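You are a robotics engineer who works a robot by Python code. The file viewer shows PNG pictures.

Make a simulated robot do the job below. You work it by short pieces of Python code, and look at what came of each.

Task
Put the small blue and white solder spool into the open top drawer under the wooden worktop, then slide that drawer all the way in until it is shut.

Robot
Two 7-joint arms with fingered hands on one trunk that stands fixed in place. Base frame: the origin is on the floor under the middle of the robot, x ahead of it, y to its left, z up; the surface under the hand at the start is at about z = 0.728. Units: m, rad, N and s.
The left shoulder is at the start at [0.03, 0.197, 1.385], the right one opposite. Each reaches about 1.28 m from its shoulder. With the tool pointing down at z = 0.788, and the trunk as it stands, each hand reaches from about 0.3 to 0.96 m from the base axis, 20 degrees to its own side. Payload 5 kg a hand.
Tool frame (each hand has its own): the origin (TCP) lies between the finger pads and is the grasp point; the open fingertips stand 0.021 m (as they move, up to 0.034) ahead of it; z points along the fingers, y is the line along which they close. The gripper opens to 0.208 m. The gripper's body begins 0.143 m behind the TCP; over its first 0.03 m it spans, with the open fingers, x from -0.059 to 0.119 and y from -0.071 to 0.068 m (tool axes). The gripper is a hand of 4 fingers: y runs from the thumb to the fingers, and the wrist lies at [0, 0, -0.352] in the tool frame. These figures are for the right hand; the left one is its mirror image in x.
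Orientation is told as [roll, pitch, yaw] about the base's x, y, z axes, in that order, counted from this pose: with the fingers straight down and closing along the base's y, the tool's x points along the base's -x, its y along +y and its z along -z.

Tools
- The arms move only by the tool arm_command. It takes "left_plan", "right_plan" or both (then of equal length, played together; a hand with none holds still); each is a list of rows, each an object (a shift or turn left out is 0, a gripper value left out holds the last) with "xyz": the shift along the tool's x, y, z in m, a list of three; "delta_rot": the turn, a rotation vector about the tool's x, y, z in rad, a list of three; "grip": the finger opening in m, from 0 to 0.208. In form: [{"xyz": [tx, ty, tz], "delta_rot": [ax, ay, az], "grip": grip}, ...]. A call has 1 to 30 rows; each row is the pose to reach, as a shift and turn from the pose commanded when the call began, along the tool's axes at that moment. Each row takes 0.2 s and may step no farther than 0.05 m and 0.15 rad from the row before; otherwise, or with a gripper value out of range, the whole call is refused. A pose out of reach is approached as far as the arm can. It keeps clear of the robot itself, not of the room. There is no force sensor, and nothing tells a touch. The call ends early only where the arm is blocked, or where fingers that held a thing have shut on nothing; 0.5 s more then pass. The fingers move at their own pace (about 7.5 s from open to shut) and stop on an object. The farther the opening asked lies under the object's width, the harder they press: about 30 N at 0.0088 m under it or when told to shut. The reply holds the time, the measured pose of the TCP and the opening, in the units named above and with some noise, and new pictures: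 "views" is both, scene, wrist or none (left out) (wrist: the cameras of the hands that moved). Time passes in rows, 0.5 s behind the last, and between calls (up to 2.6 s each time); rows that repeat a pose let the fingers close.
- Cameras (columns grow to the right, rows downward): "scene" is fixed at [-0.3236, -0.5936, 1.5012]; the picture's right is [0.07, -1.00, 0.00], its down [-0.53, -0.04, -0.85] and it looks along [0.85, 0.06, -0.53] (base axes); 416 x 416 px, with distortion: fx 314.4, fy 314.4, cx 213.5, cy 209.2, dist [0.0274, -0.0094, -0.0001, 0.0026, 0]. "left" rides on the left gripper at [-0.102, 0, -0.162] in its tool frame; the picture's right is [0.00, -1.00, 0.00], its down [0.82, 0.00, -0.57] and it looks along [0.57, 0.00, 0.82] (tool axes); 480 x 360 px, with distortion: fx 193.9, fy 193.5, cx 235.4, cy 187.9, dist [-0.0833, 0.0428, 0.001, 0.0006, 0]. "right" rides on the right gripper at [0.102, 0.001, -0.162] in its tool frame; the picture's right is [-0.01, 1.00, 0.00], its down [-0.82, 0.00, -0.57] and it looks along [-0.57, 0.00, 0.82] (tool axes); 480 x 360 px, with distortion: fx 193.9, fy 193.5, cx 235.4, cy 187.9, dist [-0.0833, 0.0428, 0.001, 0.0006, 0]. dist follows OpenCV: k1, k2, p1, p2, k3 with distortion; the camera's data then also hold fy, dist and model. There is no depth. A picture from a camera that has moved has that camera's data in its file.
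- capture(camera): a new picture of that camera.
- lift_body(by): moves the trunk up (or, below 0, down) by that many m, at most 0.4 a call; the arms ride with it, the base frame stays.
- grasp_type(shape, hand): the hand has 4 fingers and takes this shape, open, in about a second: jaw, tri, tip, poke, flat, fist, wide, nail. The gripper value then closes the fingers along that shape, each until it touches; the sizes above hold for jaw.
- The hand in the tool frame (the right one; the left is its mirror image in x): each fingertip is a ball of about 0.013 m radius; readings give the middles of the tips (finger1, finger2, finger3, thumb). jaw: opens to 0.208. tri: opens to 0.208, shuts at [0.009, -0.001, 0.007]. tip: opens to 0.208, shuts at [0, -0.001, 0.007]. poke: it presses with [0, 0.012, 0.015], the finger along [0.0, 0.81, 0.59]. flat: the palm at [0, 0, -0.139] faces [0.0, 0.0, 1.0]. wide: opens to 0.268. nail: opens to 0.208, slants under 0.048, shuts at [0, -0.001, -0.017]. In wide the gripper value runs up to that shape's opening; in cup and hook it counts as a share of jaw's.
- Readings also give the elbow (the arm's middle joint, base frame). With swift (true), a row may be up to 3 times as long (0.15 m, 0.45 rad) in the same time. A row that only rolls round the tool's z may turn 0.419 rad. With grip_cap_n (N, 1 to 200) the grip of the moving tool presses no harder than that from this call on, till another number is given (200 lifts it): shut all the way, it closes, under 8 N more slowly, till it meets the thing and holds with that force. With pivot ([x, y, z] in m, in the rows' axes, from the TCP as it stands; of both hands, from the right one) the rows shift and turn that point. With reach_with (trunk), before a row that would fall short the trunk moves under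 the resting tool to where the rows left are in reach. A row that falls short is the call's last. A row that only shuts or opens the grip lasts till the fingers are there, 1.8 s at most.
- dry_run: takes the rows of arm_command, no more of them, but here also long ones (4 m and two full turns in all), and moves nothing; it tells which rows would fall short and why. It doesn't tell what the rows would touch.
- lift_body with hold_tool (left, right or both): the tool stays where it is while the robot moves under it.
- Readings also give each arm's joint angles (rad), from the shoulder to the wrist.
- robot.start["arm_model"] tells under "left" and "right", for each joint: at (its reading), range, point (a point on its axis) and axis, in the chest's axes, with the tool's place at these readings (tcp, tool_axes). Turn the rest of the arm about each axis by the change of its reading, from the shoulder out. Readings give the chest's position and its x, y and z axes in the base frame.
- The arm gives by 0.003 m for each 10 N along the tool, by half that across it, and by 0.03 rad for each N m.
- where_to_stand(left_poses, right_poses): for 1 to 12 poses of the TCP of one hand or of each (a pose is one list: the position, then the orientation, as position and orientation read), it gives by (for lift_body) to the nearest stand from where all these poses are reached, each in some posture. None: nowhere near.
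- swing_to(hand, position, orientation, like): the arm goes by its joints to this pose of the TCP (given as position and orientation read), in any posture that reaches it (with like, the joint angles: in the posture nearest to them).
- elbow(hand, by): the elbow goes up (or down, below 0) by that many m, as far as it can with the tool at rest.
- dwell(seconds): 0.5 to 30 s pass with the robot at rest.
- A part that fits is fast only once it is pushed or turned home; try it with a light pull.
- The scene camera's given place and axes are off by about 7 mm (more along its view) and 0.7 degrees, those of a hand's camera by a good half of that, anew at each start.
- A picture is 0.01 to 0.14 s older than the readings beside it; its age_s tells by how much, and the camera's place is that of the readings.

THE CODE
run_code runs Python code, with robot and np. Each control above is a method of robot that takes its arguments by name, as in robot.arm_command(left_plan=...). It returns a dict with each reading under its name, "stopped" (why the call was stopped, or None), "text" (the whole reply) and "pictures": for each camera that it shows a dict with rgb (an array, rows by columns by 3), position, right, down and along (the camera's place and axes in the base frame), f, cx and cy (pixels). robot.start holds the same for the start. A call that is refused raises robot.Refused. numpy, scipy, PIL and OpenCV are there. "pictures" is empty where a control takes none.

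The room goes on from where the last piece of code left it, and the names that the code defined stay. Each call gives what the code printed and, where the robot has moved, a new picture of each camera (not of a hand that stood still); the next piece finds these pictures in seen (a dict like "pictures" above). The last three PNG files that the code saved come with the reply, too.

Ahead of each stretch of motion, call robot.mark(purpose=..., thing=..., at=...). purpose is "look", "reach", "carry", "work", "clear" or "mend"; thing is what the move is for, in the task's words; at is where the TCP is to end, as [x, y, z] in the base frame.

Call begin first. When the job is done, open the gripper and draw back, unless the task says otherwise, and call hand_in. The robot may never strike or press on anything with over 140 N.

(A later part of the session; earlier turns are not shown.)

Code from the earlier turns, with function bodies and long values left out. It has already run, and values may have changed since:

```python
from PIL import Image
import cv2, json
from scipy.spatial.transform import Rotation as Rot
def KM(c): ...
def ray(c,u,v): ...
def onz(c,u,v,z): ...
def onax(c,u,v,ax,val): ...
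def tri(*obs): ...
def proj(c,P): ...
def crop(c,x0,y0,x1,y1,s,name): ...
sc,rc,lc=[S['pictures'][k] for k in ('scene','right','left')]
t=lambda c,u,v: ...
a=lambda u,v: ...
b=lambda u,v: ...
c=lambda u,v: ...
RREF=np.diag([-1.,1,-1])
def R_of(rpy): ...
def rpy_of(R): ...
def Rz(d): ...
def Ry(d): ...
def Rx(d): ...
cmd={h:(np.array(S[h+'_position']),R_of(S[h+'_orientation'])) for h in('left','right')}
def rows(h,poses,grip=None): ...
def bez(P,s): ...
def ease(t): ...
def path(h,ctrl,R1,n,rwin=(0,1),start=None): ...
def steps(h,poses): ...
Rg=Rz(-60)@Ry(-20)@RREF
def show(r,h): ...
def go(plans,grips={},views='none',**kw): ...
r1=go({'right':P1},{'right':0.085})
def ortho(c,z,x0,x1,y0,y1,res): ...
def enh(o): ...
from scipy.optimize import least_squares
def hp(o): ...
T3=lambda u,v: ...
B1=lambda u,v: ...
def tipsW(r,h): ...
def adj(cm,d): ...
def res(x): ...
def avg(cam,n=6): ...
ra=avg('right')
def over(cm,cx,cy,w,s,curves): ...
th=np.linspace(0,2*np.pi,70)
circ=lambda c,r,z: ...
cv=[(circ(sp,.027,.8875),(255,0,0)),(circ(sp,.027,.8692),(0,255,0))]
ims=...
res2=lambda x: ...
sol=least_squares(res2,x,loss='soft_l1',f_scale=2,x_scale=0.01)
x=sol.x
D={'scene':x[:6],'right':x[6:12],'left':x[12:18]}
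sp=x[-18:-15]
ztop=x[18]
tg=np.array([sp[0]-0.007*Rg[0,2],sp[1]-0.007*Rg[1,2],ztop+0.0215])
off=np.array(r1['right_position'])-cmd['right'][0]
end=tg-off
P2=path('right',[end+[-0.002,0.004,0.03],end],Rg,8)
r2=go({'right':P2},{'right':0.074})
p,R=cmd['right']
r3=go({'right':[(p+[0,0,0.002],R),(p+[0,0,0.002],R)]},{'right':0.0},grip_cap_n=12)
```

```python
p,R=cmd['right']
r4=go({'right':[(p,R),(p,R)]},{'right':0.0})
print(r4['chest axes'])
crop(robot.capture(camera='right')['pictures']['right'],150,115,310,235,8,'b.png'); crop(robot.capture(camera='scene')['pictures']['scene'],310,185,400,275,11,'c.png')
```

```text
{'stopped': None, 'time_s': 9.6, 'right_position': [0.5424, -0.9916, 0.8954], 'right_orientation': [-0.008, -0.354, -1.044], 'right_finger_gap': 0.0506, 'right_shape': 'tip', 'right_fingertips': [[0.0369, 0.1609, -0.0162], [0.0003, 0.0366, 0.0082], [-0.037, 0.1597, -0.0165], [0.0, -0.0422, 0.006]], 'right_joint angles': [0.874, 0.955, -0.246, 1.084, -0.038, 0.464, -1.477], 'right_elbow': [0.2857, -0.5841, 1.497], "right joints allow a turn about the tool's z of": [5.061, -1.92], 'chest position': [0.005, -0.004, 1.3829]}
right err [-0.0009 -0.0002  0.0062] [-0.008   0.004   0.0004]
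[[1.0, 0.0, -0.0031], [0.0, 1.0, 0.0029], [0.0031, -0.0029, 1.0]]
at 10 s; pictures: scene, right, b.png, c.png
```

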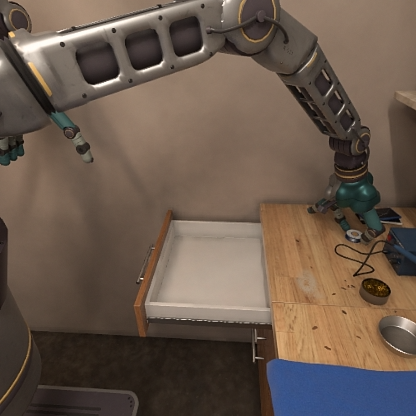

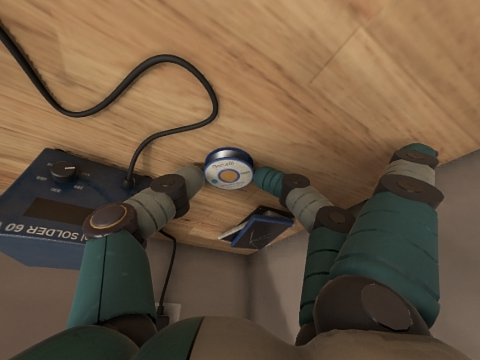

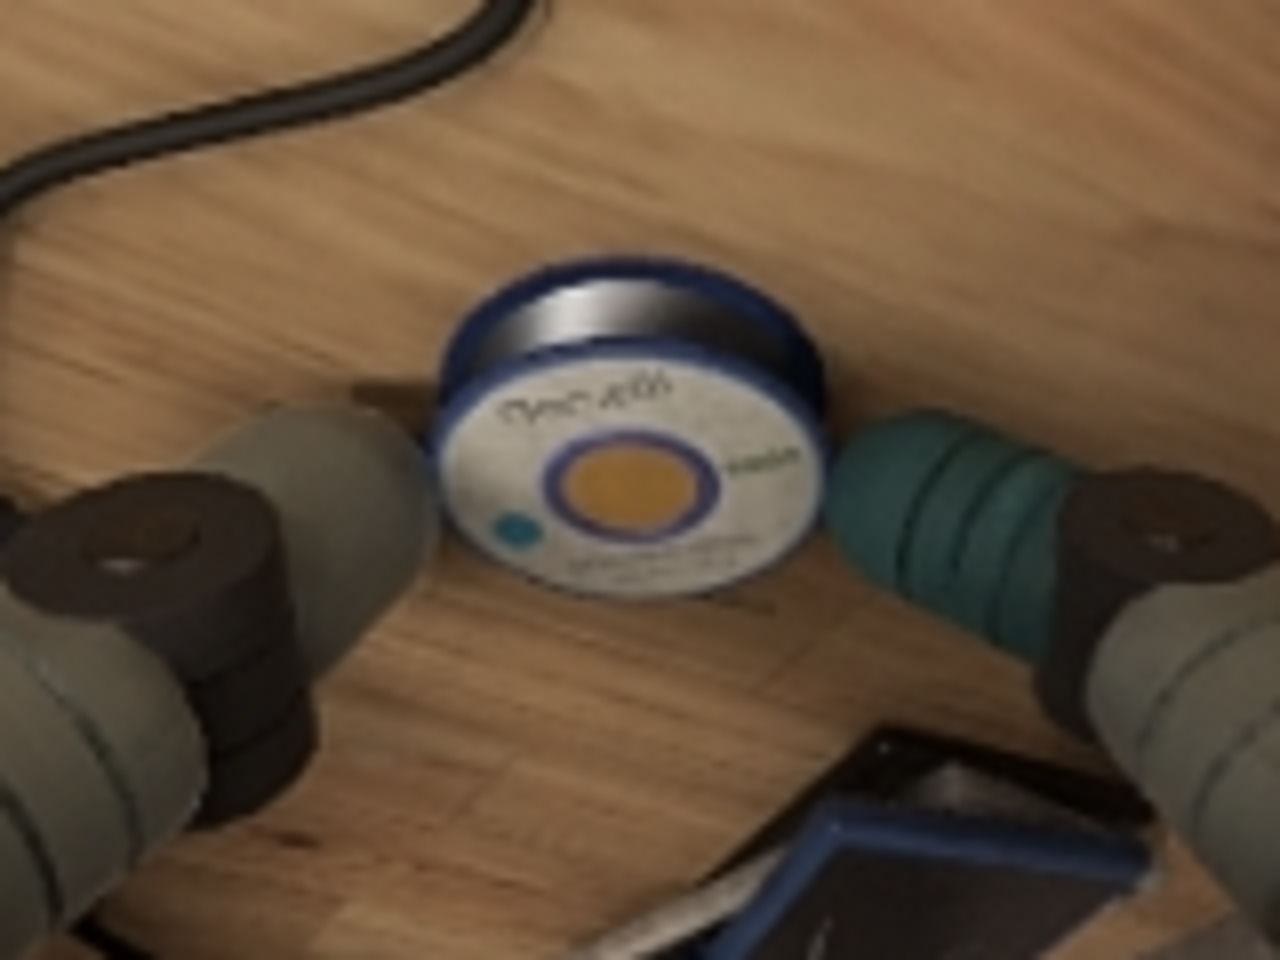

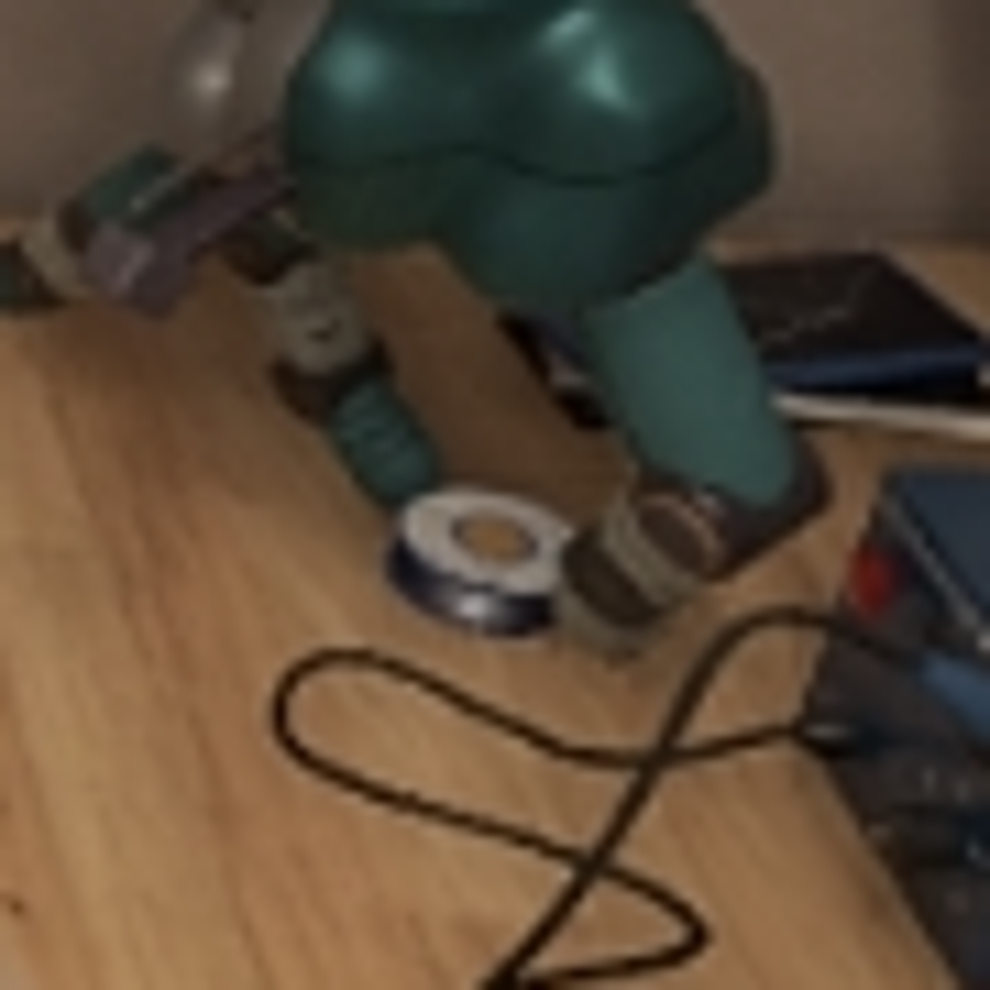

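```python
robot.mark(purpose='carry',thing='solder spool',at=[0.50,-0.55,0.756])
p,R=cmd['right']
P5=[(p+[0,dy,dz],R) for dy,dz in [(0,.003),(0,.008),(0,.016),(0,.026),(.002,.038),(.005,.05),(.009,.058)]]
r5=go({'right':P5})
crop(robot.capture(camera='right')['pictures']['right'],150,115,310,235,8,'b.png'); crop(robot.capture(camera='scene')['pictures']['scene'],310,175,400,265,11,'c.png')
```

```text
{'stopped': None, 'time_s': 11.5, 'right_position': [0.5427, -0.9798, 0.951], 'right_orientation': [0.002, -0.351, -1.049], 'right_finger_gap': 0.0489, 'right_shape': 'tip', 'right_fingertips': [[0.0363, 0.1363, 0.0022], [-0.0007, 0.0353, 0.008], [-0.0365, 0.1367, 0.002], [0.0004, -0.0418, 0.0066]], 'right_joint angles': [0.833, 0.855, -0.274, 1.168, -0.012, 0.487, -1.494], 'right_elbow': [0.2821, -0.573, 1.5495], "right joints allow a turn about the tool's z of": [5.061, -2.094], 'chest position': [0.0054, -0.0043, 1.3829]}
right err [-0.0006  0.0026  0.0038] [-0.0007 -0.0026 -0.0011]
at 11 s; pictures: scene, right, b.png, c.png
```

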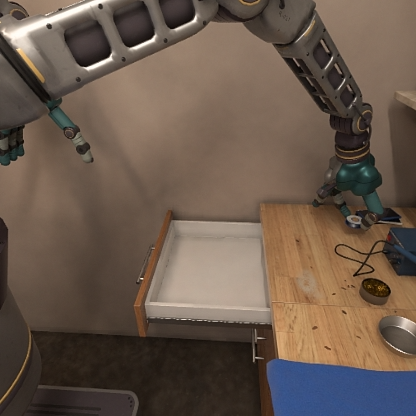

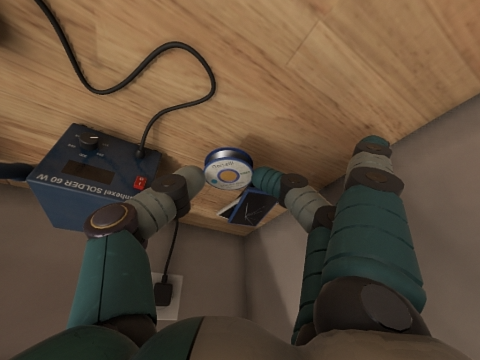

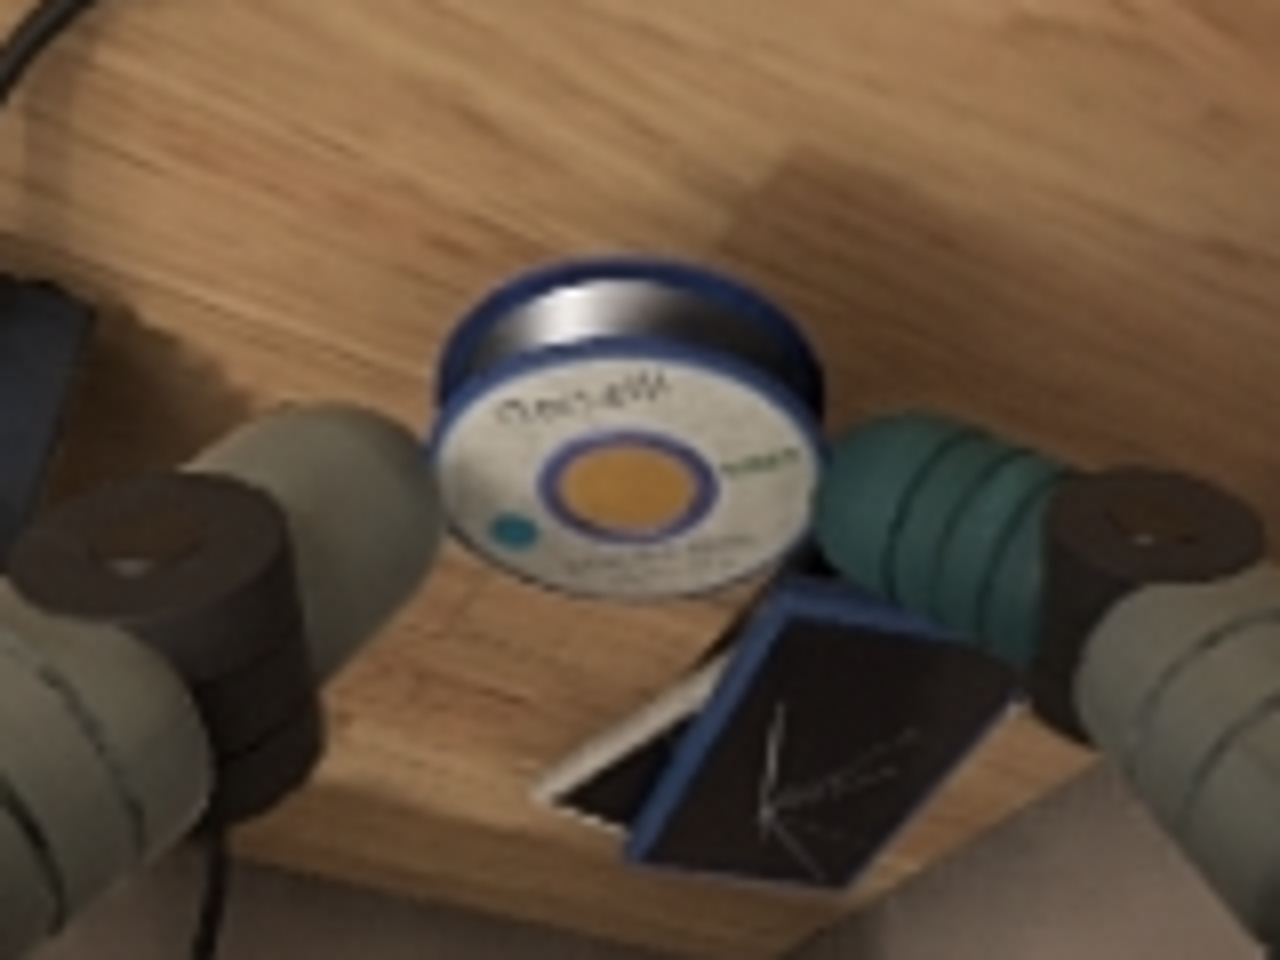

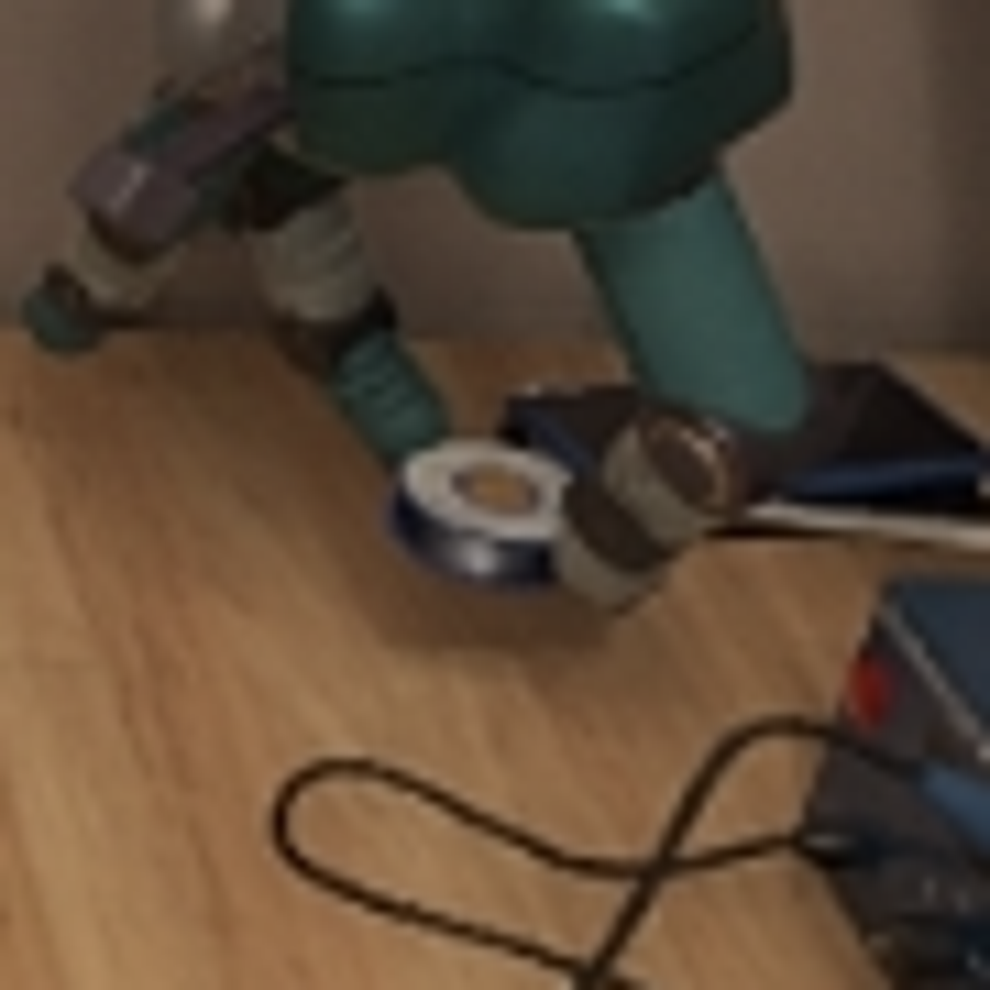

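```python
Cs,Cr,Cl=adj(sc,D['scene']),adj(rc,D['right']),adj(lc,D['left'])
print('floor corner',tri(t(Cs,528,705),t(Cr,977,470)))
above=np.array([0.47,-0.54,0.772])
P6=path('right',[[0.51,-0.70,0.985],[0.47,-0.52,0.99],above],Rg,22)
print(steps('right',P6),[p.round(3).tolist() for p,_ in P6 if -0.76<p[1]<-0.58])
d=robot.dry_run(right_plan=rows('right',P6))['text'];print(d)
assert 'every row is in reach' in d and all(p[2]>0.92 for p,_ in P6 if p[1]<-0.64)
robot.mark(purpose='carry',thing='solder spool',at=[0.47,-0.54,0.754])
r6=go({'right':P6});print(r6['chest axes'])
crop(robot.capture(camera='right')['pictures']['right'],150,115,310,235,8,'b.png'); crop(robot.capture(camera='scene')['pictures']['scene'],130,190,290,350,6,'c.png')
```

```text
floor corner (array([ 0.6961, -0.366 ,  0.7378]), [0.0005, 0.0005])
(np.float64(0.041122672386255964), 1.0863866773631378e-16) [[0.51, -0.738, 0.967], [0.503, -0.697, 0.964], [0.496, -0.657, 0.958], [0.489, -0.62, 0.946], [0.482, -0.587, 0.926]]
every row is in reach
right fingertips at the last pose, as now bent (base frame): [[0.571, -0.441, 0.759], [0.502, -0.524, 0.766], [0.606, -0.501, 0.785], [0.436, -0.561, 0.768]]
{'stopped': None, 'time_s': 16.1, 'right_position': [0.4708, -0.5378, 0.7731], 'right_orientation': [-0.006, -0.347, -1.045], 'right_finger_gap': 0.0489, 'right_shape': 'tip', 'right_fingertips': [[0.0363, 0.1363, 0.0022], [-0.0007, 0.0353, 0.008], [-0.0368, 0.1345, 0.0018], [0.0004, -0.0418, 0.0066]], 'right_joint angles': [0.194, 1.04, -0.565, 2.129, 0.087, -0.41, -1.037], 'right_elbow': [0.4523, -0.3674, 1.5437], "right joints allow a turn about the tool's z of": [6.283, -2.269], 'chest position': [0.0048, -0.0026, 1.3842]}
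right err [0.0008 0.0022 0.0011] [-0.001   0.0059  0.0002]
[[1.0, 0.0, -0.0036], [0.0, 1.0, 0.0018], [0.0036, -0.0018, 1.0]]
at 16 s; pictures: scene, right, b.png, c.png
```

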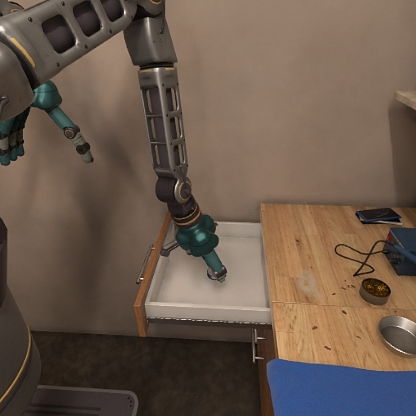

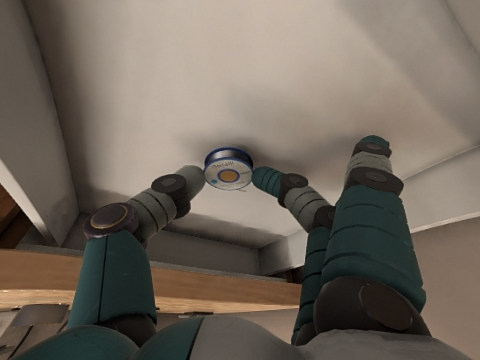

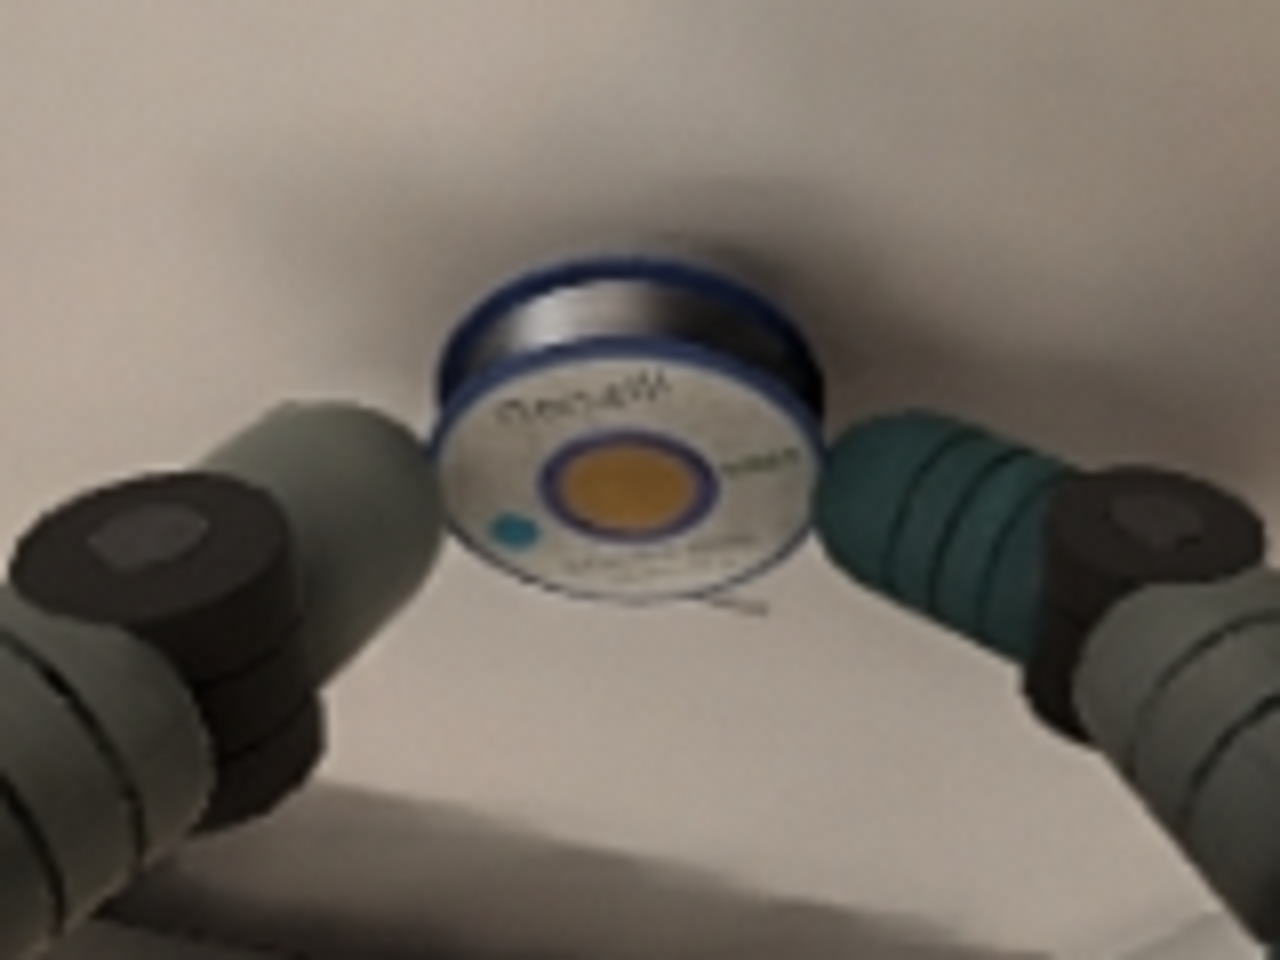

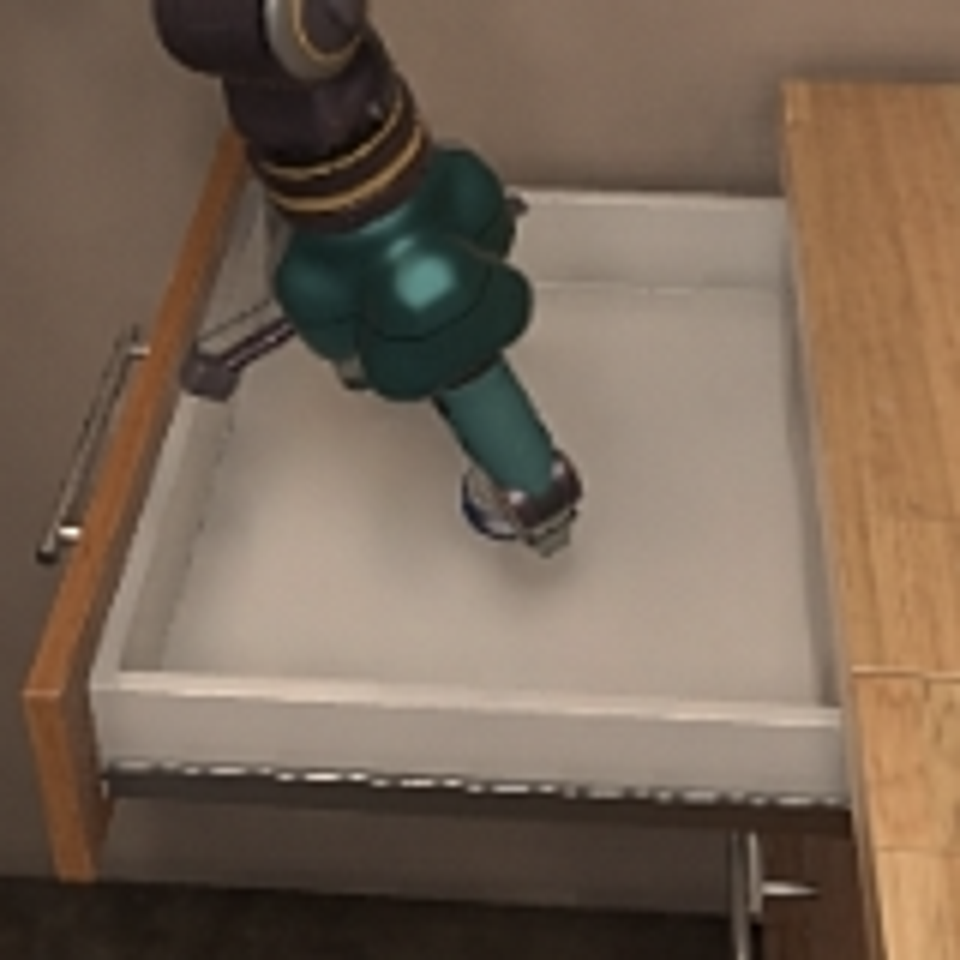

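```python
rc6=avg('right',4);C6=adj(rc6,D['right'])
im=Image.fromarray(rc6['rgb']).resize((1440,1080),Image.BICUBIC)
Image.fromarray(enh(np.array(im))).save('a.png')
Image.fromarray(enh(np.array(Image.fromarray(rc['rgb']).resize((1440,1080),Image.BICUBIC)))).save('b.png')
```

```text
at 16 s; pictures: a.png, b.png
```

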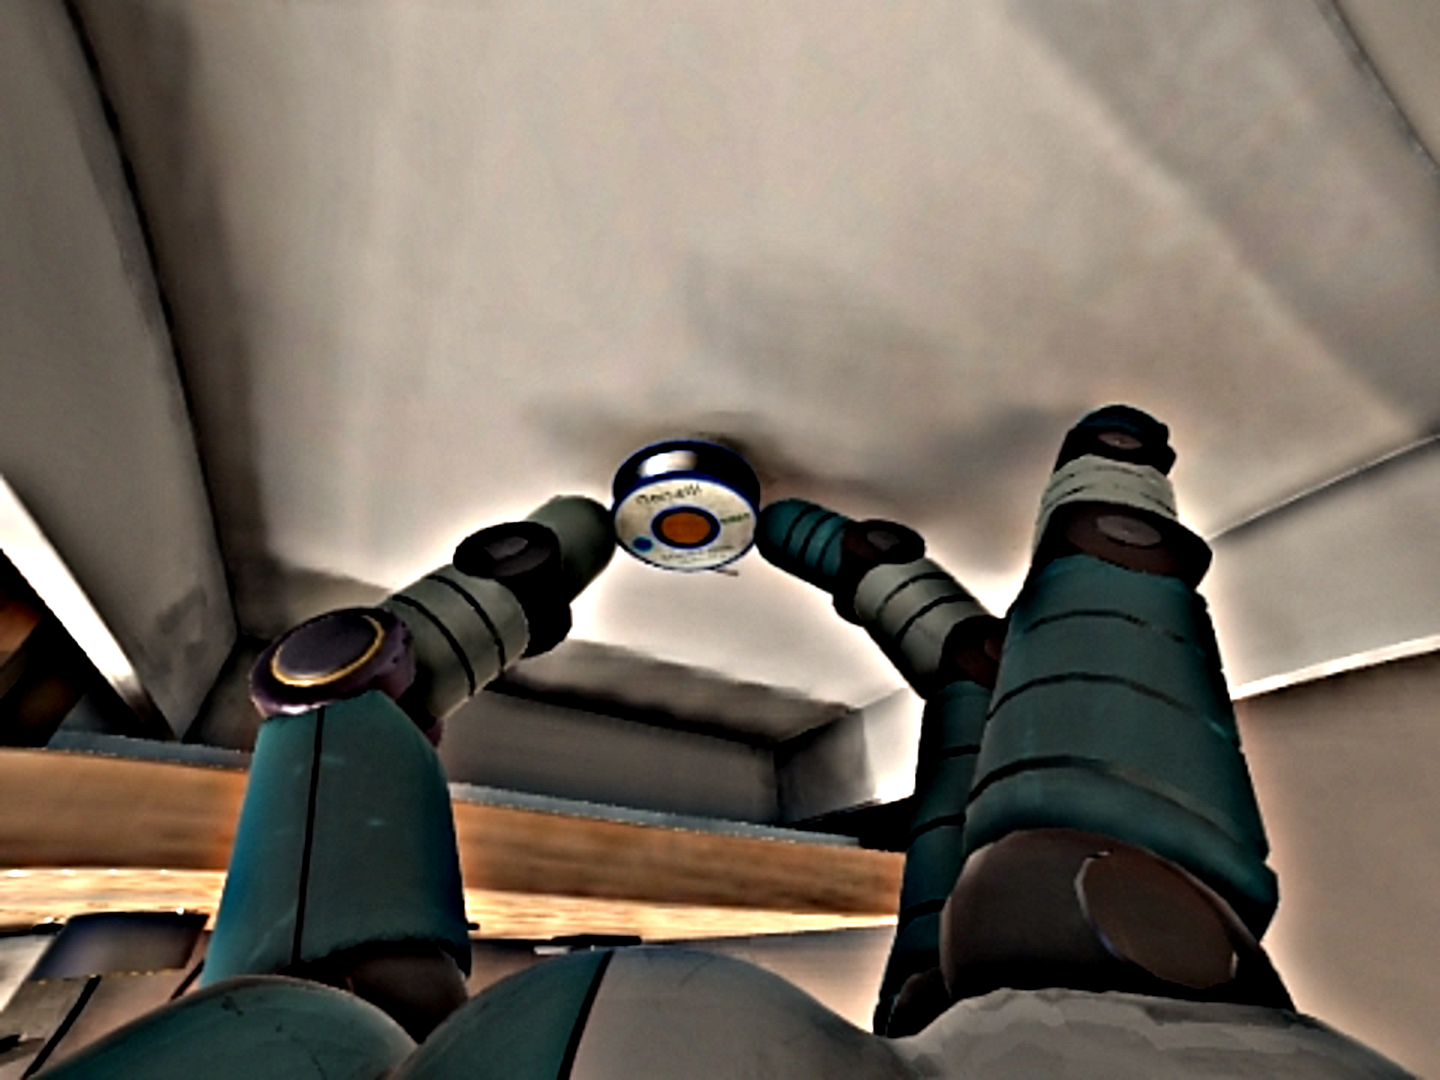

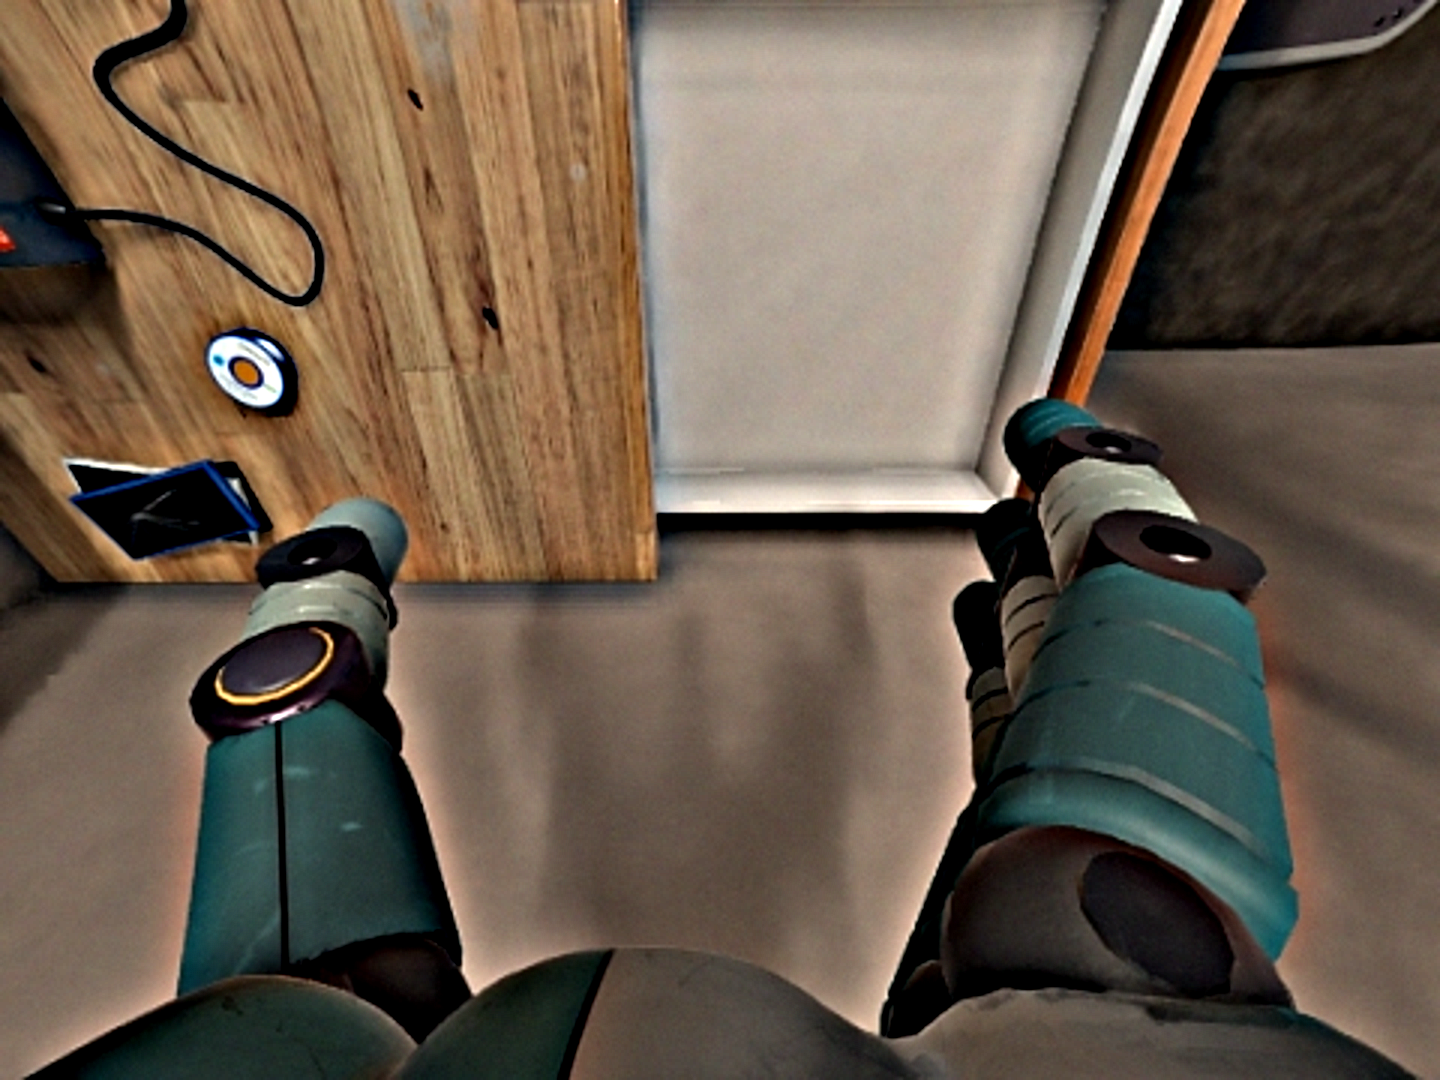

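```python
for z in (0.722,0.728,0.734,0.740):
    print(z,'far',[onz(*t(C6,*uv),z)[0].round(4) for uv in [(1210,540),(1436,437),(775,750)]],onz(*t(Cr,800,470),z)[0].round(4),onz(Cs,*c(600,256)[1:],z)[0].round(4),
      'near',[onz(*t(C6,*uv),z)[0].round(4) for uv in [(238,630),(170,320),(70,10)]],'front',[onz(*t(C6,*uv),z)[:2].round(4) for uv in [(1330,5),(1436,170)]],onz(*t(Cr,1030,265),z)[:2].round(4))
```

```text
0.722 far [np.float64(0.7203), np.float64(0.7192), np.float64(0.7181)] 0.7042 0.7103 near [np.float64(0.2909), np.float64(0.2914), np.float64(0.2906)] front [array([ 0.5275, -0.3605]), array([ 0.5905, -0.3604])] [ 0.4971 -0.3584]
0.728 far [np.float64(0.709), np.float64(0.708), np.float64(0.7069)] 0.7013 0.7023 near [np.float64(0.2945), np.float64(0.295), np.float64(0.2942)] front [array([ 0.5229, -0.3618]), array([ 0.5838, -0.3617])] [ 0.4964 -0.3615]
0.734 far [np.float64(0.6977), np.float64(0.6967), np.float64(0.6957)] 0.6985 0.6944 near [np.float64(0.2981), np.float64(0.2986), np.float64(0.2979)] front [array([ 0.5183, -0.3631]), array([ 0.577 , -0.3631])] [ 0.4957 -0.3645]
0.74 far [np.float64(0.6864), np.float64(0.6855), np.float64(0.6845)] 0.6957 0.6864 near [np.float64(0.3017), np.float64(0.3022), np.float64(0.3015)] front [array([ 0.5137, -0.3645]), array([ 0.5702, -0.3644])] [ 0.4951 -0.3676]
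at 16 s; pictures: none, as the robot has not moved
```

```python
Rp=Rot.from_rotvec(np.array([0.5,-0.866,0])*0.025).as_matrix()@Rg
P7=path('right',[[0.47,-0.54,0.7535]],Rp,5)
r7=go({'right':P7});print(r7['chest axes'],tipsW(r7,'right'))
crop(robot.capture(camera='right')['pictures']['right'],150,105,410,235,6,'b.png'); crop(robot.capture(camera='scene')['pictures']['scene'],175,235,255,315,10,'c.png')
```

```text
{'stopped': None, 'time_s': 17.6, 'right_position': [0.4685, -0.5386, 0.7553], 'right_orientation': [0.026, -0.352, -1.056], 'right_finger_gap': 0.0489, 'right_shape': 'tip', 'right_fingertips': [[0.0373, 0.1354, 0.0018], [-0.0007, 0.0353, 0.008], [-0.0368, 0.1345, 0.0018], [0.0004, -0.0418, 0.0066]], 'right_joint angles': [0.248, 1.065, -0.532, 2.114, 0.056, -0.457, -1.023], 'right_elbow': [0.4487, -0.3876, 1.526], "right joints allow a turn about the tool's z of": [6.283, -2.269], 'chest position': [0.0047, -0.0026, 1.3842]}
right err [-0.0015  0.0014  0.0018] [-0.0029 -0.001   0.0001]
[[1.0, 0.0, -0.0036], [0.0, 1.0, 0.0018], [0.0036, -0.0018, 1.0]] [[ 0.5688 -0.4409  0.7441]
 [ 0.5009 -0.5238  0.7489]
 [ 0.6023 -0.5019  0.7696]
 [ 0.4334 -0.5611  0.7479]]
at 18 s; pictures: scene, right, b.png, c.png
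```

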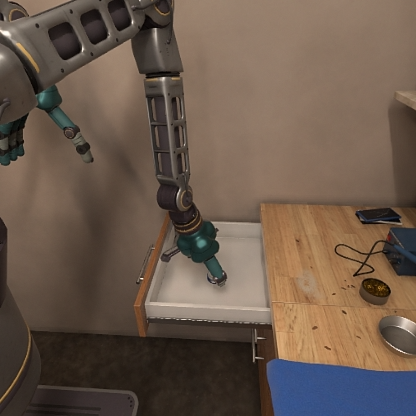

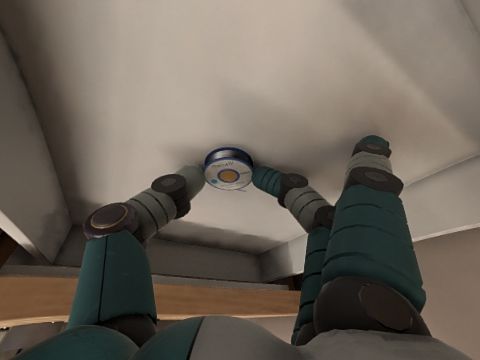

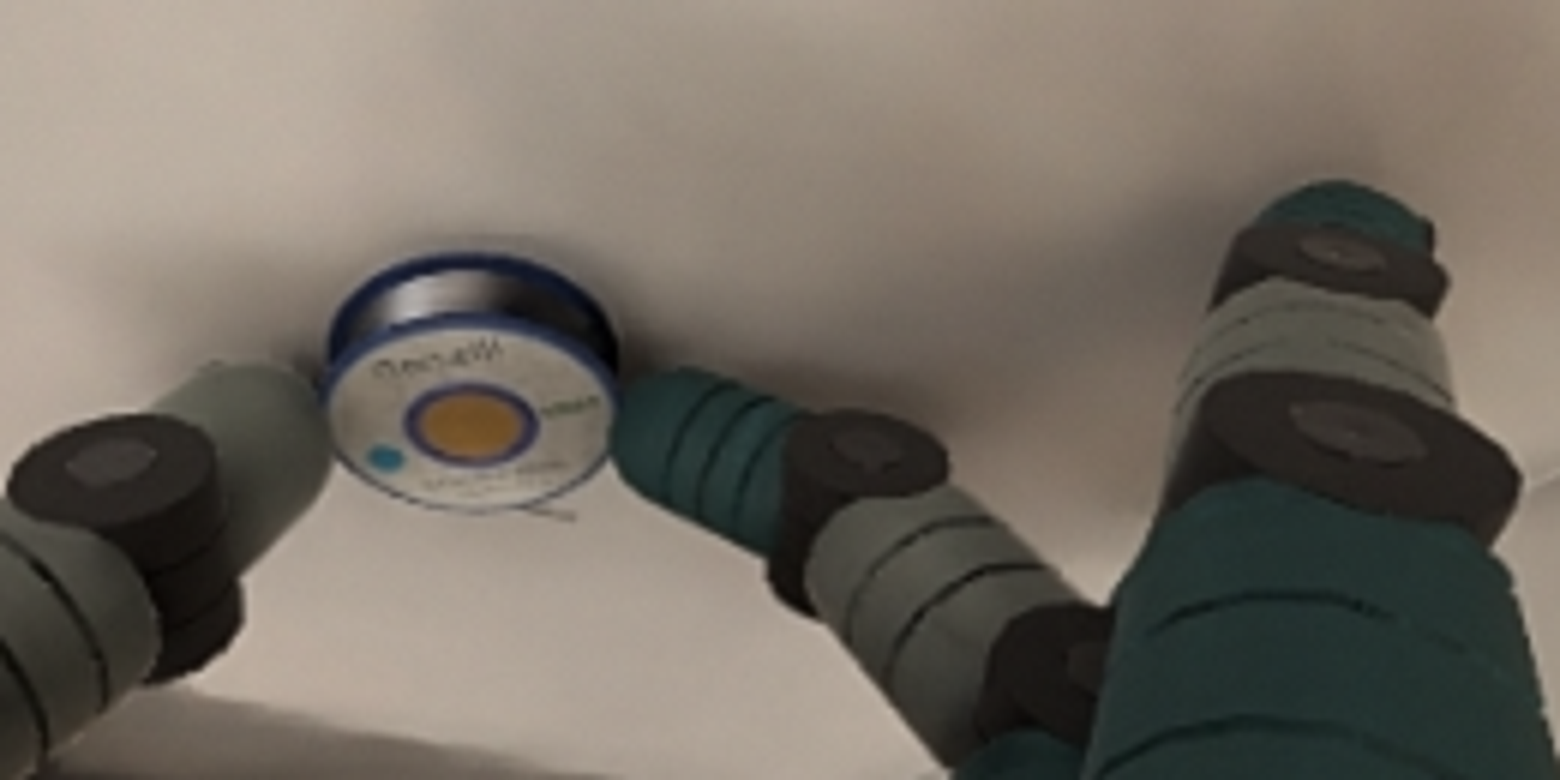

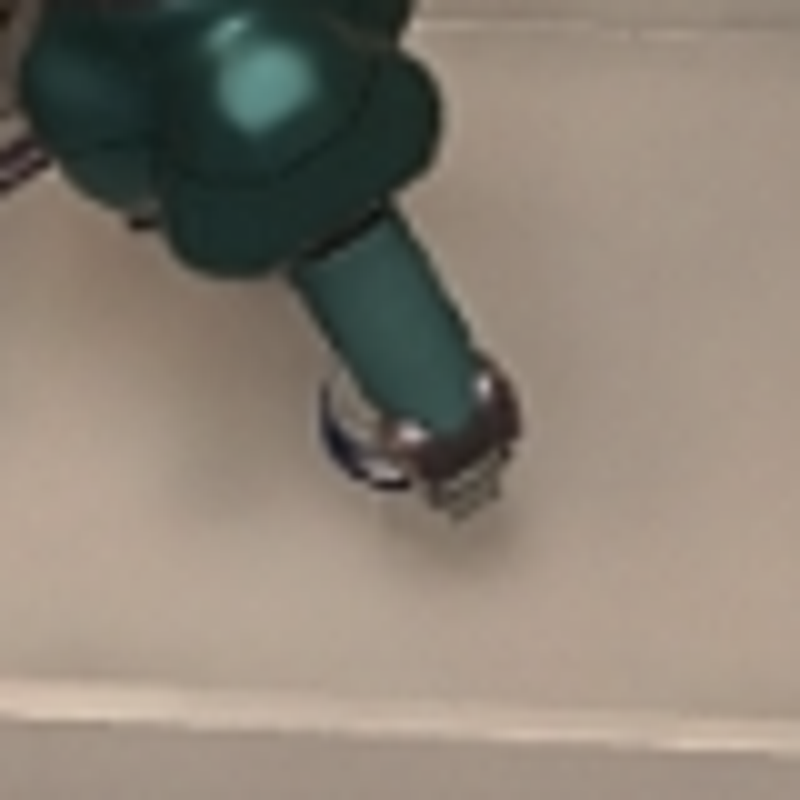

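```python
p,R=cmd['right'];p=p+[0,0,-0.0015]
r8=go({'right':[(p,R),(p,R)]},{'right':[0.0,0.078]});print(r8['chest axes'],tipsW(r8,'right'))
crop(robot.capture(camera='right')['pictures']['right'],150,105,410,235,6,'b.png')
```

```text
{'stopped': None, 'time_s': 19.2, 'right_position': [0.4691, -0.538, 0.7543], 'right_orientation': [0.026, -0.352, -1.056], 'right_finger_gap': 0.0785, 'right_shape': 'tip', 'right_fingertips': [[0.0362, 0.1625, -0.0192], [-0.0002, 0.0517, 0.0097], [-0.0372, 0.1625, -0.0191], [-0.0001, -0.0549, 0.0062]], 'right_joint angles': [0.25, 1.066, -0.531, 2.114, 0.054, -0.459, -1.023], 'right_elbow': [0.4489, -0.3865, 1.5282], "right joints allow a turn about the tool's z of": [6.283, -2.269], 'chest position': [0.0047, -0.0026, 1.3842]}
right err [-0.0009  0.002   0.0023] [-0.0029 -0.001   0.0001]
[[1.0, 0.0, -0.0035], [0.0, 1.0, 0.0018], [0.0035, -0.0018, 1.0]] [[ 0.5894 -0.4217  0.7638]
 [ 0.5158 -0.5151  0.7465]
 [ 0.6233 -0.4817  0.789 ]
 [ 0.4228 -0.5673  0.7472]]
at 19 s; pictures: scene, right, b.png
```

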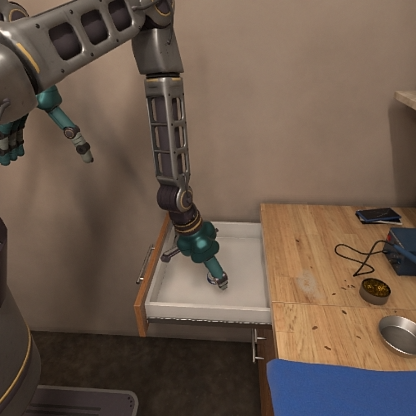

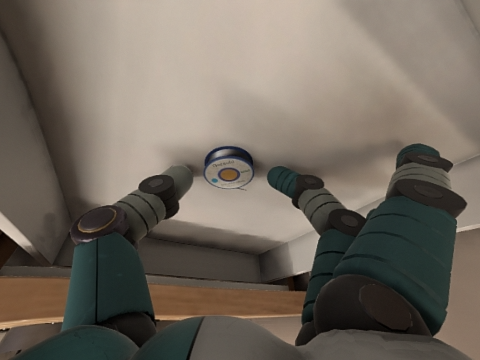

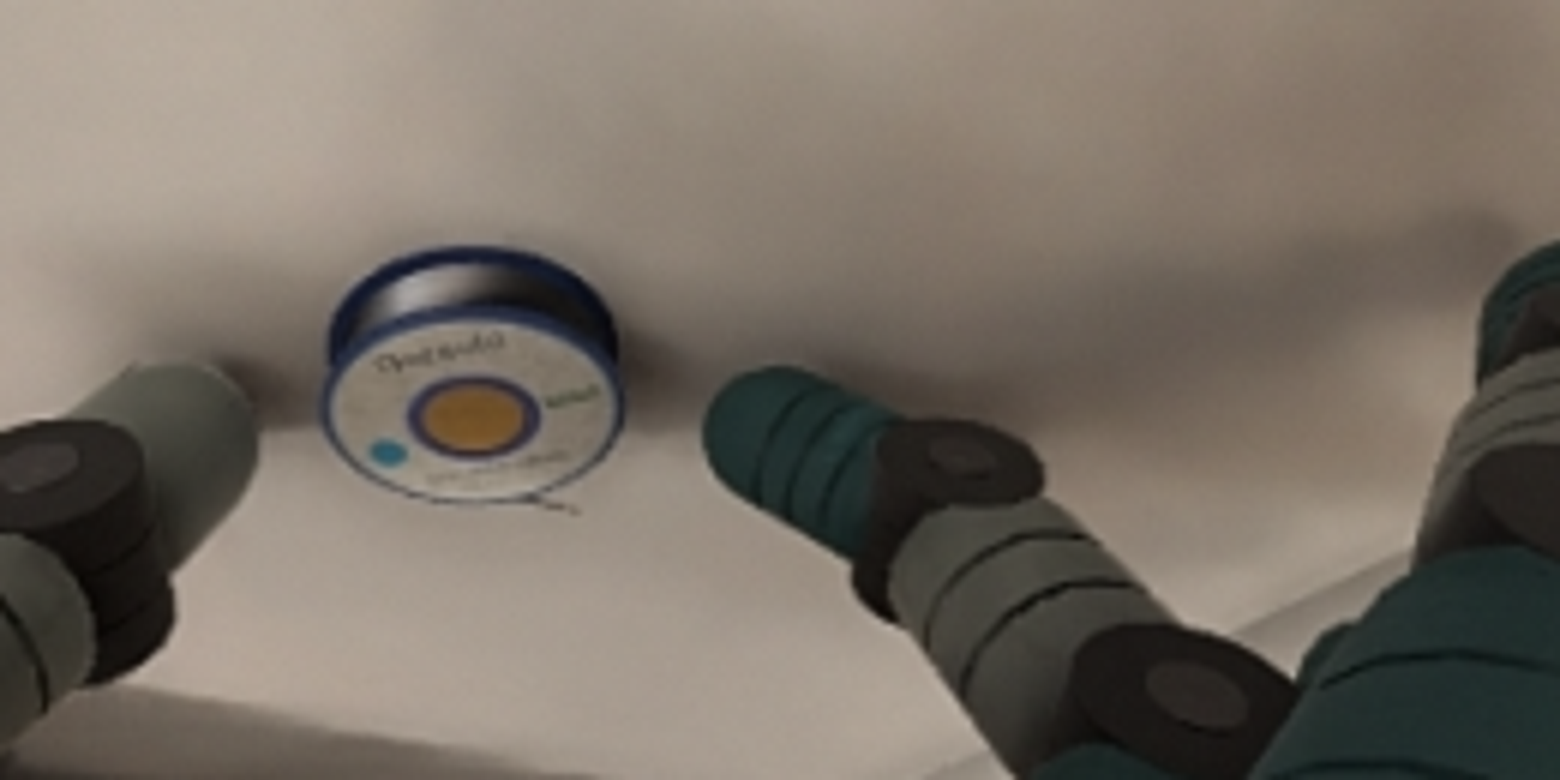

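```python
park=np.array([0.50,-0.80,1.13])
P9=path('right',[[0.468,-0.535,0.95],[0.48,-0.60,1.07],park],Rp,17)
Rl=Rx(-48)@RREF
tipoff=Rl@np.array([0,0.1165,0.008])
tipz=0.7405
preL=np.array([0.49,-0.255,tipz])-tipoff
endL=np.array([0.49,-0.695,tipz])-tipoff
P10=path('left',[[0.50,-0.17,0.87],preL],Rl,17,rwin=(0,0.9))
print(preL,endL,steps('right',P9),steps('left',P10))
for p,R in P10[::2]: print((p+R@[0,.1165,.008]).round(3),(p+R@[0,-.119,.006]).round(3))
print([p.round(3).tolist() for p,_ in P9[:10]])
d1=robot.dry_run(right_plan=rows('right',P9))['text'];print(d1)
assert 'every row is in reach' in d1
robot.mark(purpose='clear',thing='solder spool',at=[float(v) for v in park])
r9=go({'right':P9},{'right':[0.078]*2+[0.15]*15})
d2=robot.dry_run(left_plan=rows('left',P10+[(preL+(endL-preL)*s,Rl) for s in np.linspace(.1,1,10)]))['text'];print(d2)
assert 'every row is in reach' in d2 and r9['stopped'] is None
robot.mark(purpose='reach',thing='top drawer',at=[float(v) for v in preL])
r10=go({'left':P10});print(r10['chest axes'],tipsW(r10,'left'))
lc10=avg('left',3);sc10=avg('scene',4)
Image.fromarray(lc10['rgb']).resize((1440,1080),Image.BICUBIC).save('a.png');crop(sc10,70,170,300,400,5,'c.png')
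```

```text
[ 0.49   -0.327   0.8324] [ 0.49   -0.767   0.8324] (np.float64(0.04655644098636078), 5.1904190322059256e-17) (np.float64(0.040994726508198916), 0.08592038207029754)
[0.551 0.092 1.122] [ 0.551 -0.144  1.126]
[0.546 0.076 1.089] [ 0.546 -0.158  1.109]
[0.537 0.045 1.028] [ 0.537 -0.185  1.077]
[ 0.525 -0.003  0.952] [ 0.525 -0.222  1.037]
[ 0.513 -0.064  0.873] [ 0.513 -0.266  0.994]
[ 0.502 -0.133  0.807] [ 0.502 -0.314  0.957]
[ 0.495 -0.197  0.764] [ 0.495 -0.361  0.933]
[ 0.491 -0.24   0.744] [ 0.491 -0.397  0.921]
[ 0.49  -0.255  0.74 ] [ 0.49  -0.411  0.917]
[[0.47, -0.54, 0.756], [0.47, -0.54, 0.769], [0.47, -0.54, 0.79], [0.47, -0.541, 0.818], [0.47, -0.545, 0.852], [0.471, -0.551, 0.891], [0.473, -0.564, 0.933], [0.475, -0.582, 0.975], [0.479, -0.608, 1.013], [0.482, -0.639, 1.046]]
every row is in reach
right fingertips at the last pose, as now bent (base frame): [[0.62, -0.681, 1.142], [0.546, -0.775, 1.125], [0.654, -0.741, 1.167], [0.453, -0.827, 1.125]]
{'stopped': None, 'time_s': 23.0, 'right_position': [0.5002, -0.7988, 1.1325], 'right_orientation': [0.026, -0.348, -1.055], 'right_finger_gap': 0.1451, 'right_shape': 'tip', 'right_fingertips': [[0.0363, 0.164, -0.0191], [0.0, 0.088, 0.0091], [-0.037, 0.1641, -0.0189], [0.0005, -0.0896, 0.0064]], 'right_joint angles': [0.29, 0.391, -0.688, 1.792, 0.007, 0.408, -1.421], 'right_elbow': [0.225, -0.4268, 1.7569], "right joints allow a turn about the tool's z of": [5.411, -2.269], 'chest position': [0.0038, -0.0036, 1.3824]}
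right err [0.0002 0.0012 0.0025] [0.0005 0.001  0.0011]
every row is in reach
left fingertips at the last pose, as now bent (base frame): [[0.525, -0.694, 0.742], [0.488, -0.694, 0.742], [0.451, -0.694, 0.742], [0.488, -0.851, 0.92]]
{'stopped': None, 'time_s': 27.4, 'left_position': [0.4903, -0.3265, 0.8346], 'left_orientation': [-0.834, 0.005, -0.003], 'left_finger_gap': 0.2081, 'left_shape': 'jaw', 'left_fingertips': [[-0.0373, 0.1165, 0.0083], [-0.0001, 0.1166, 0.0082], [0.0369, 0.116, 0.008], [-0.0004, -0.1194, 0.0062]], 'left_joint angles': [0.216, 1.484, 0.508, 1.885, 0.168, -0.134, 1.255], 'left_elbow': [0.502, 0.2719, 1.3628], "left joints allow a turn about the tool's z of": [6.283, -3.316], 'chest position': [0.0043, -0.0032, 1.3824]}
left err [0.0003 0.0005 0.0022] [ 0.0038  0.005  -0.003 ]
[[1.0, -0.0001, -0.0035], [0.0001, 1.0, 0.0023], [0.0035, -0.0023, 1.0]] [[ 0.5274 -0.2545  0.7426]
 [ 0.4902 -0.2542  0.7427]
 [ 0.4532 -0.2544  0.7435]
 [ 0.4909 -0.4113  0.9189]]
at 27 s; pictures: scene, right, left, a.png, c.png
```

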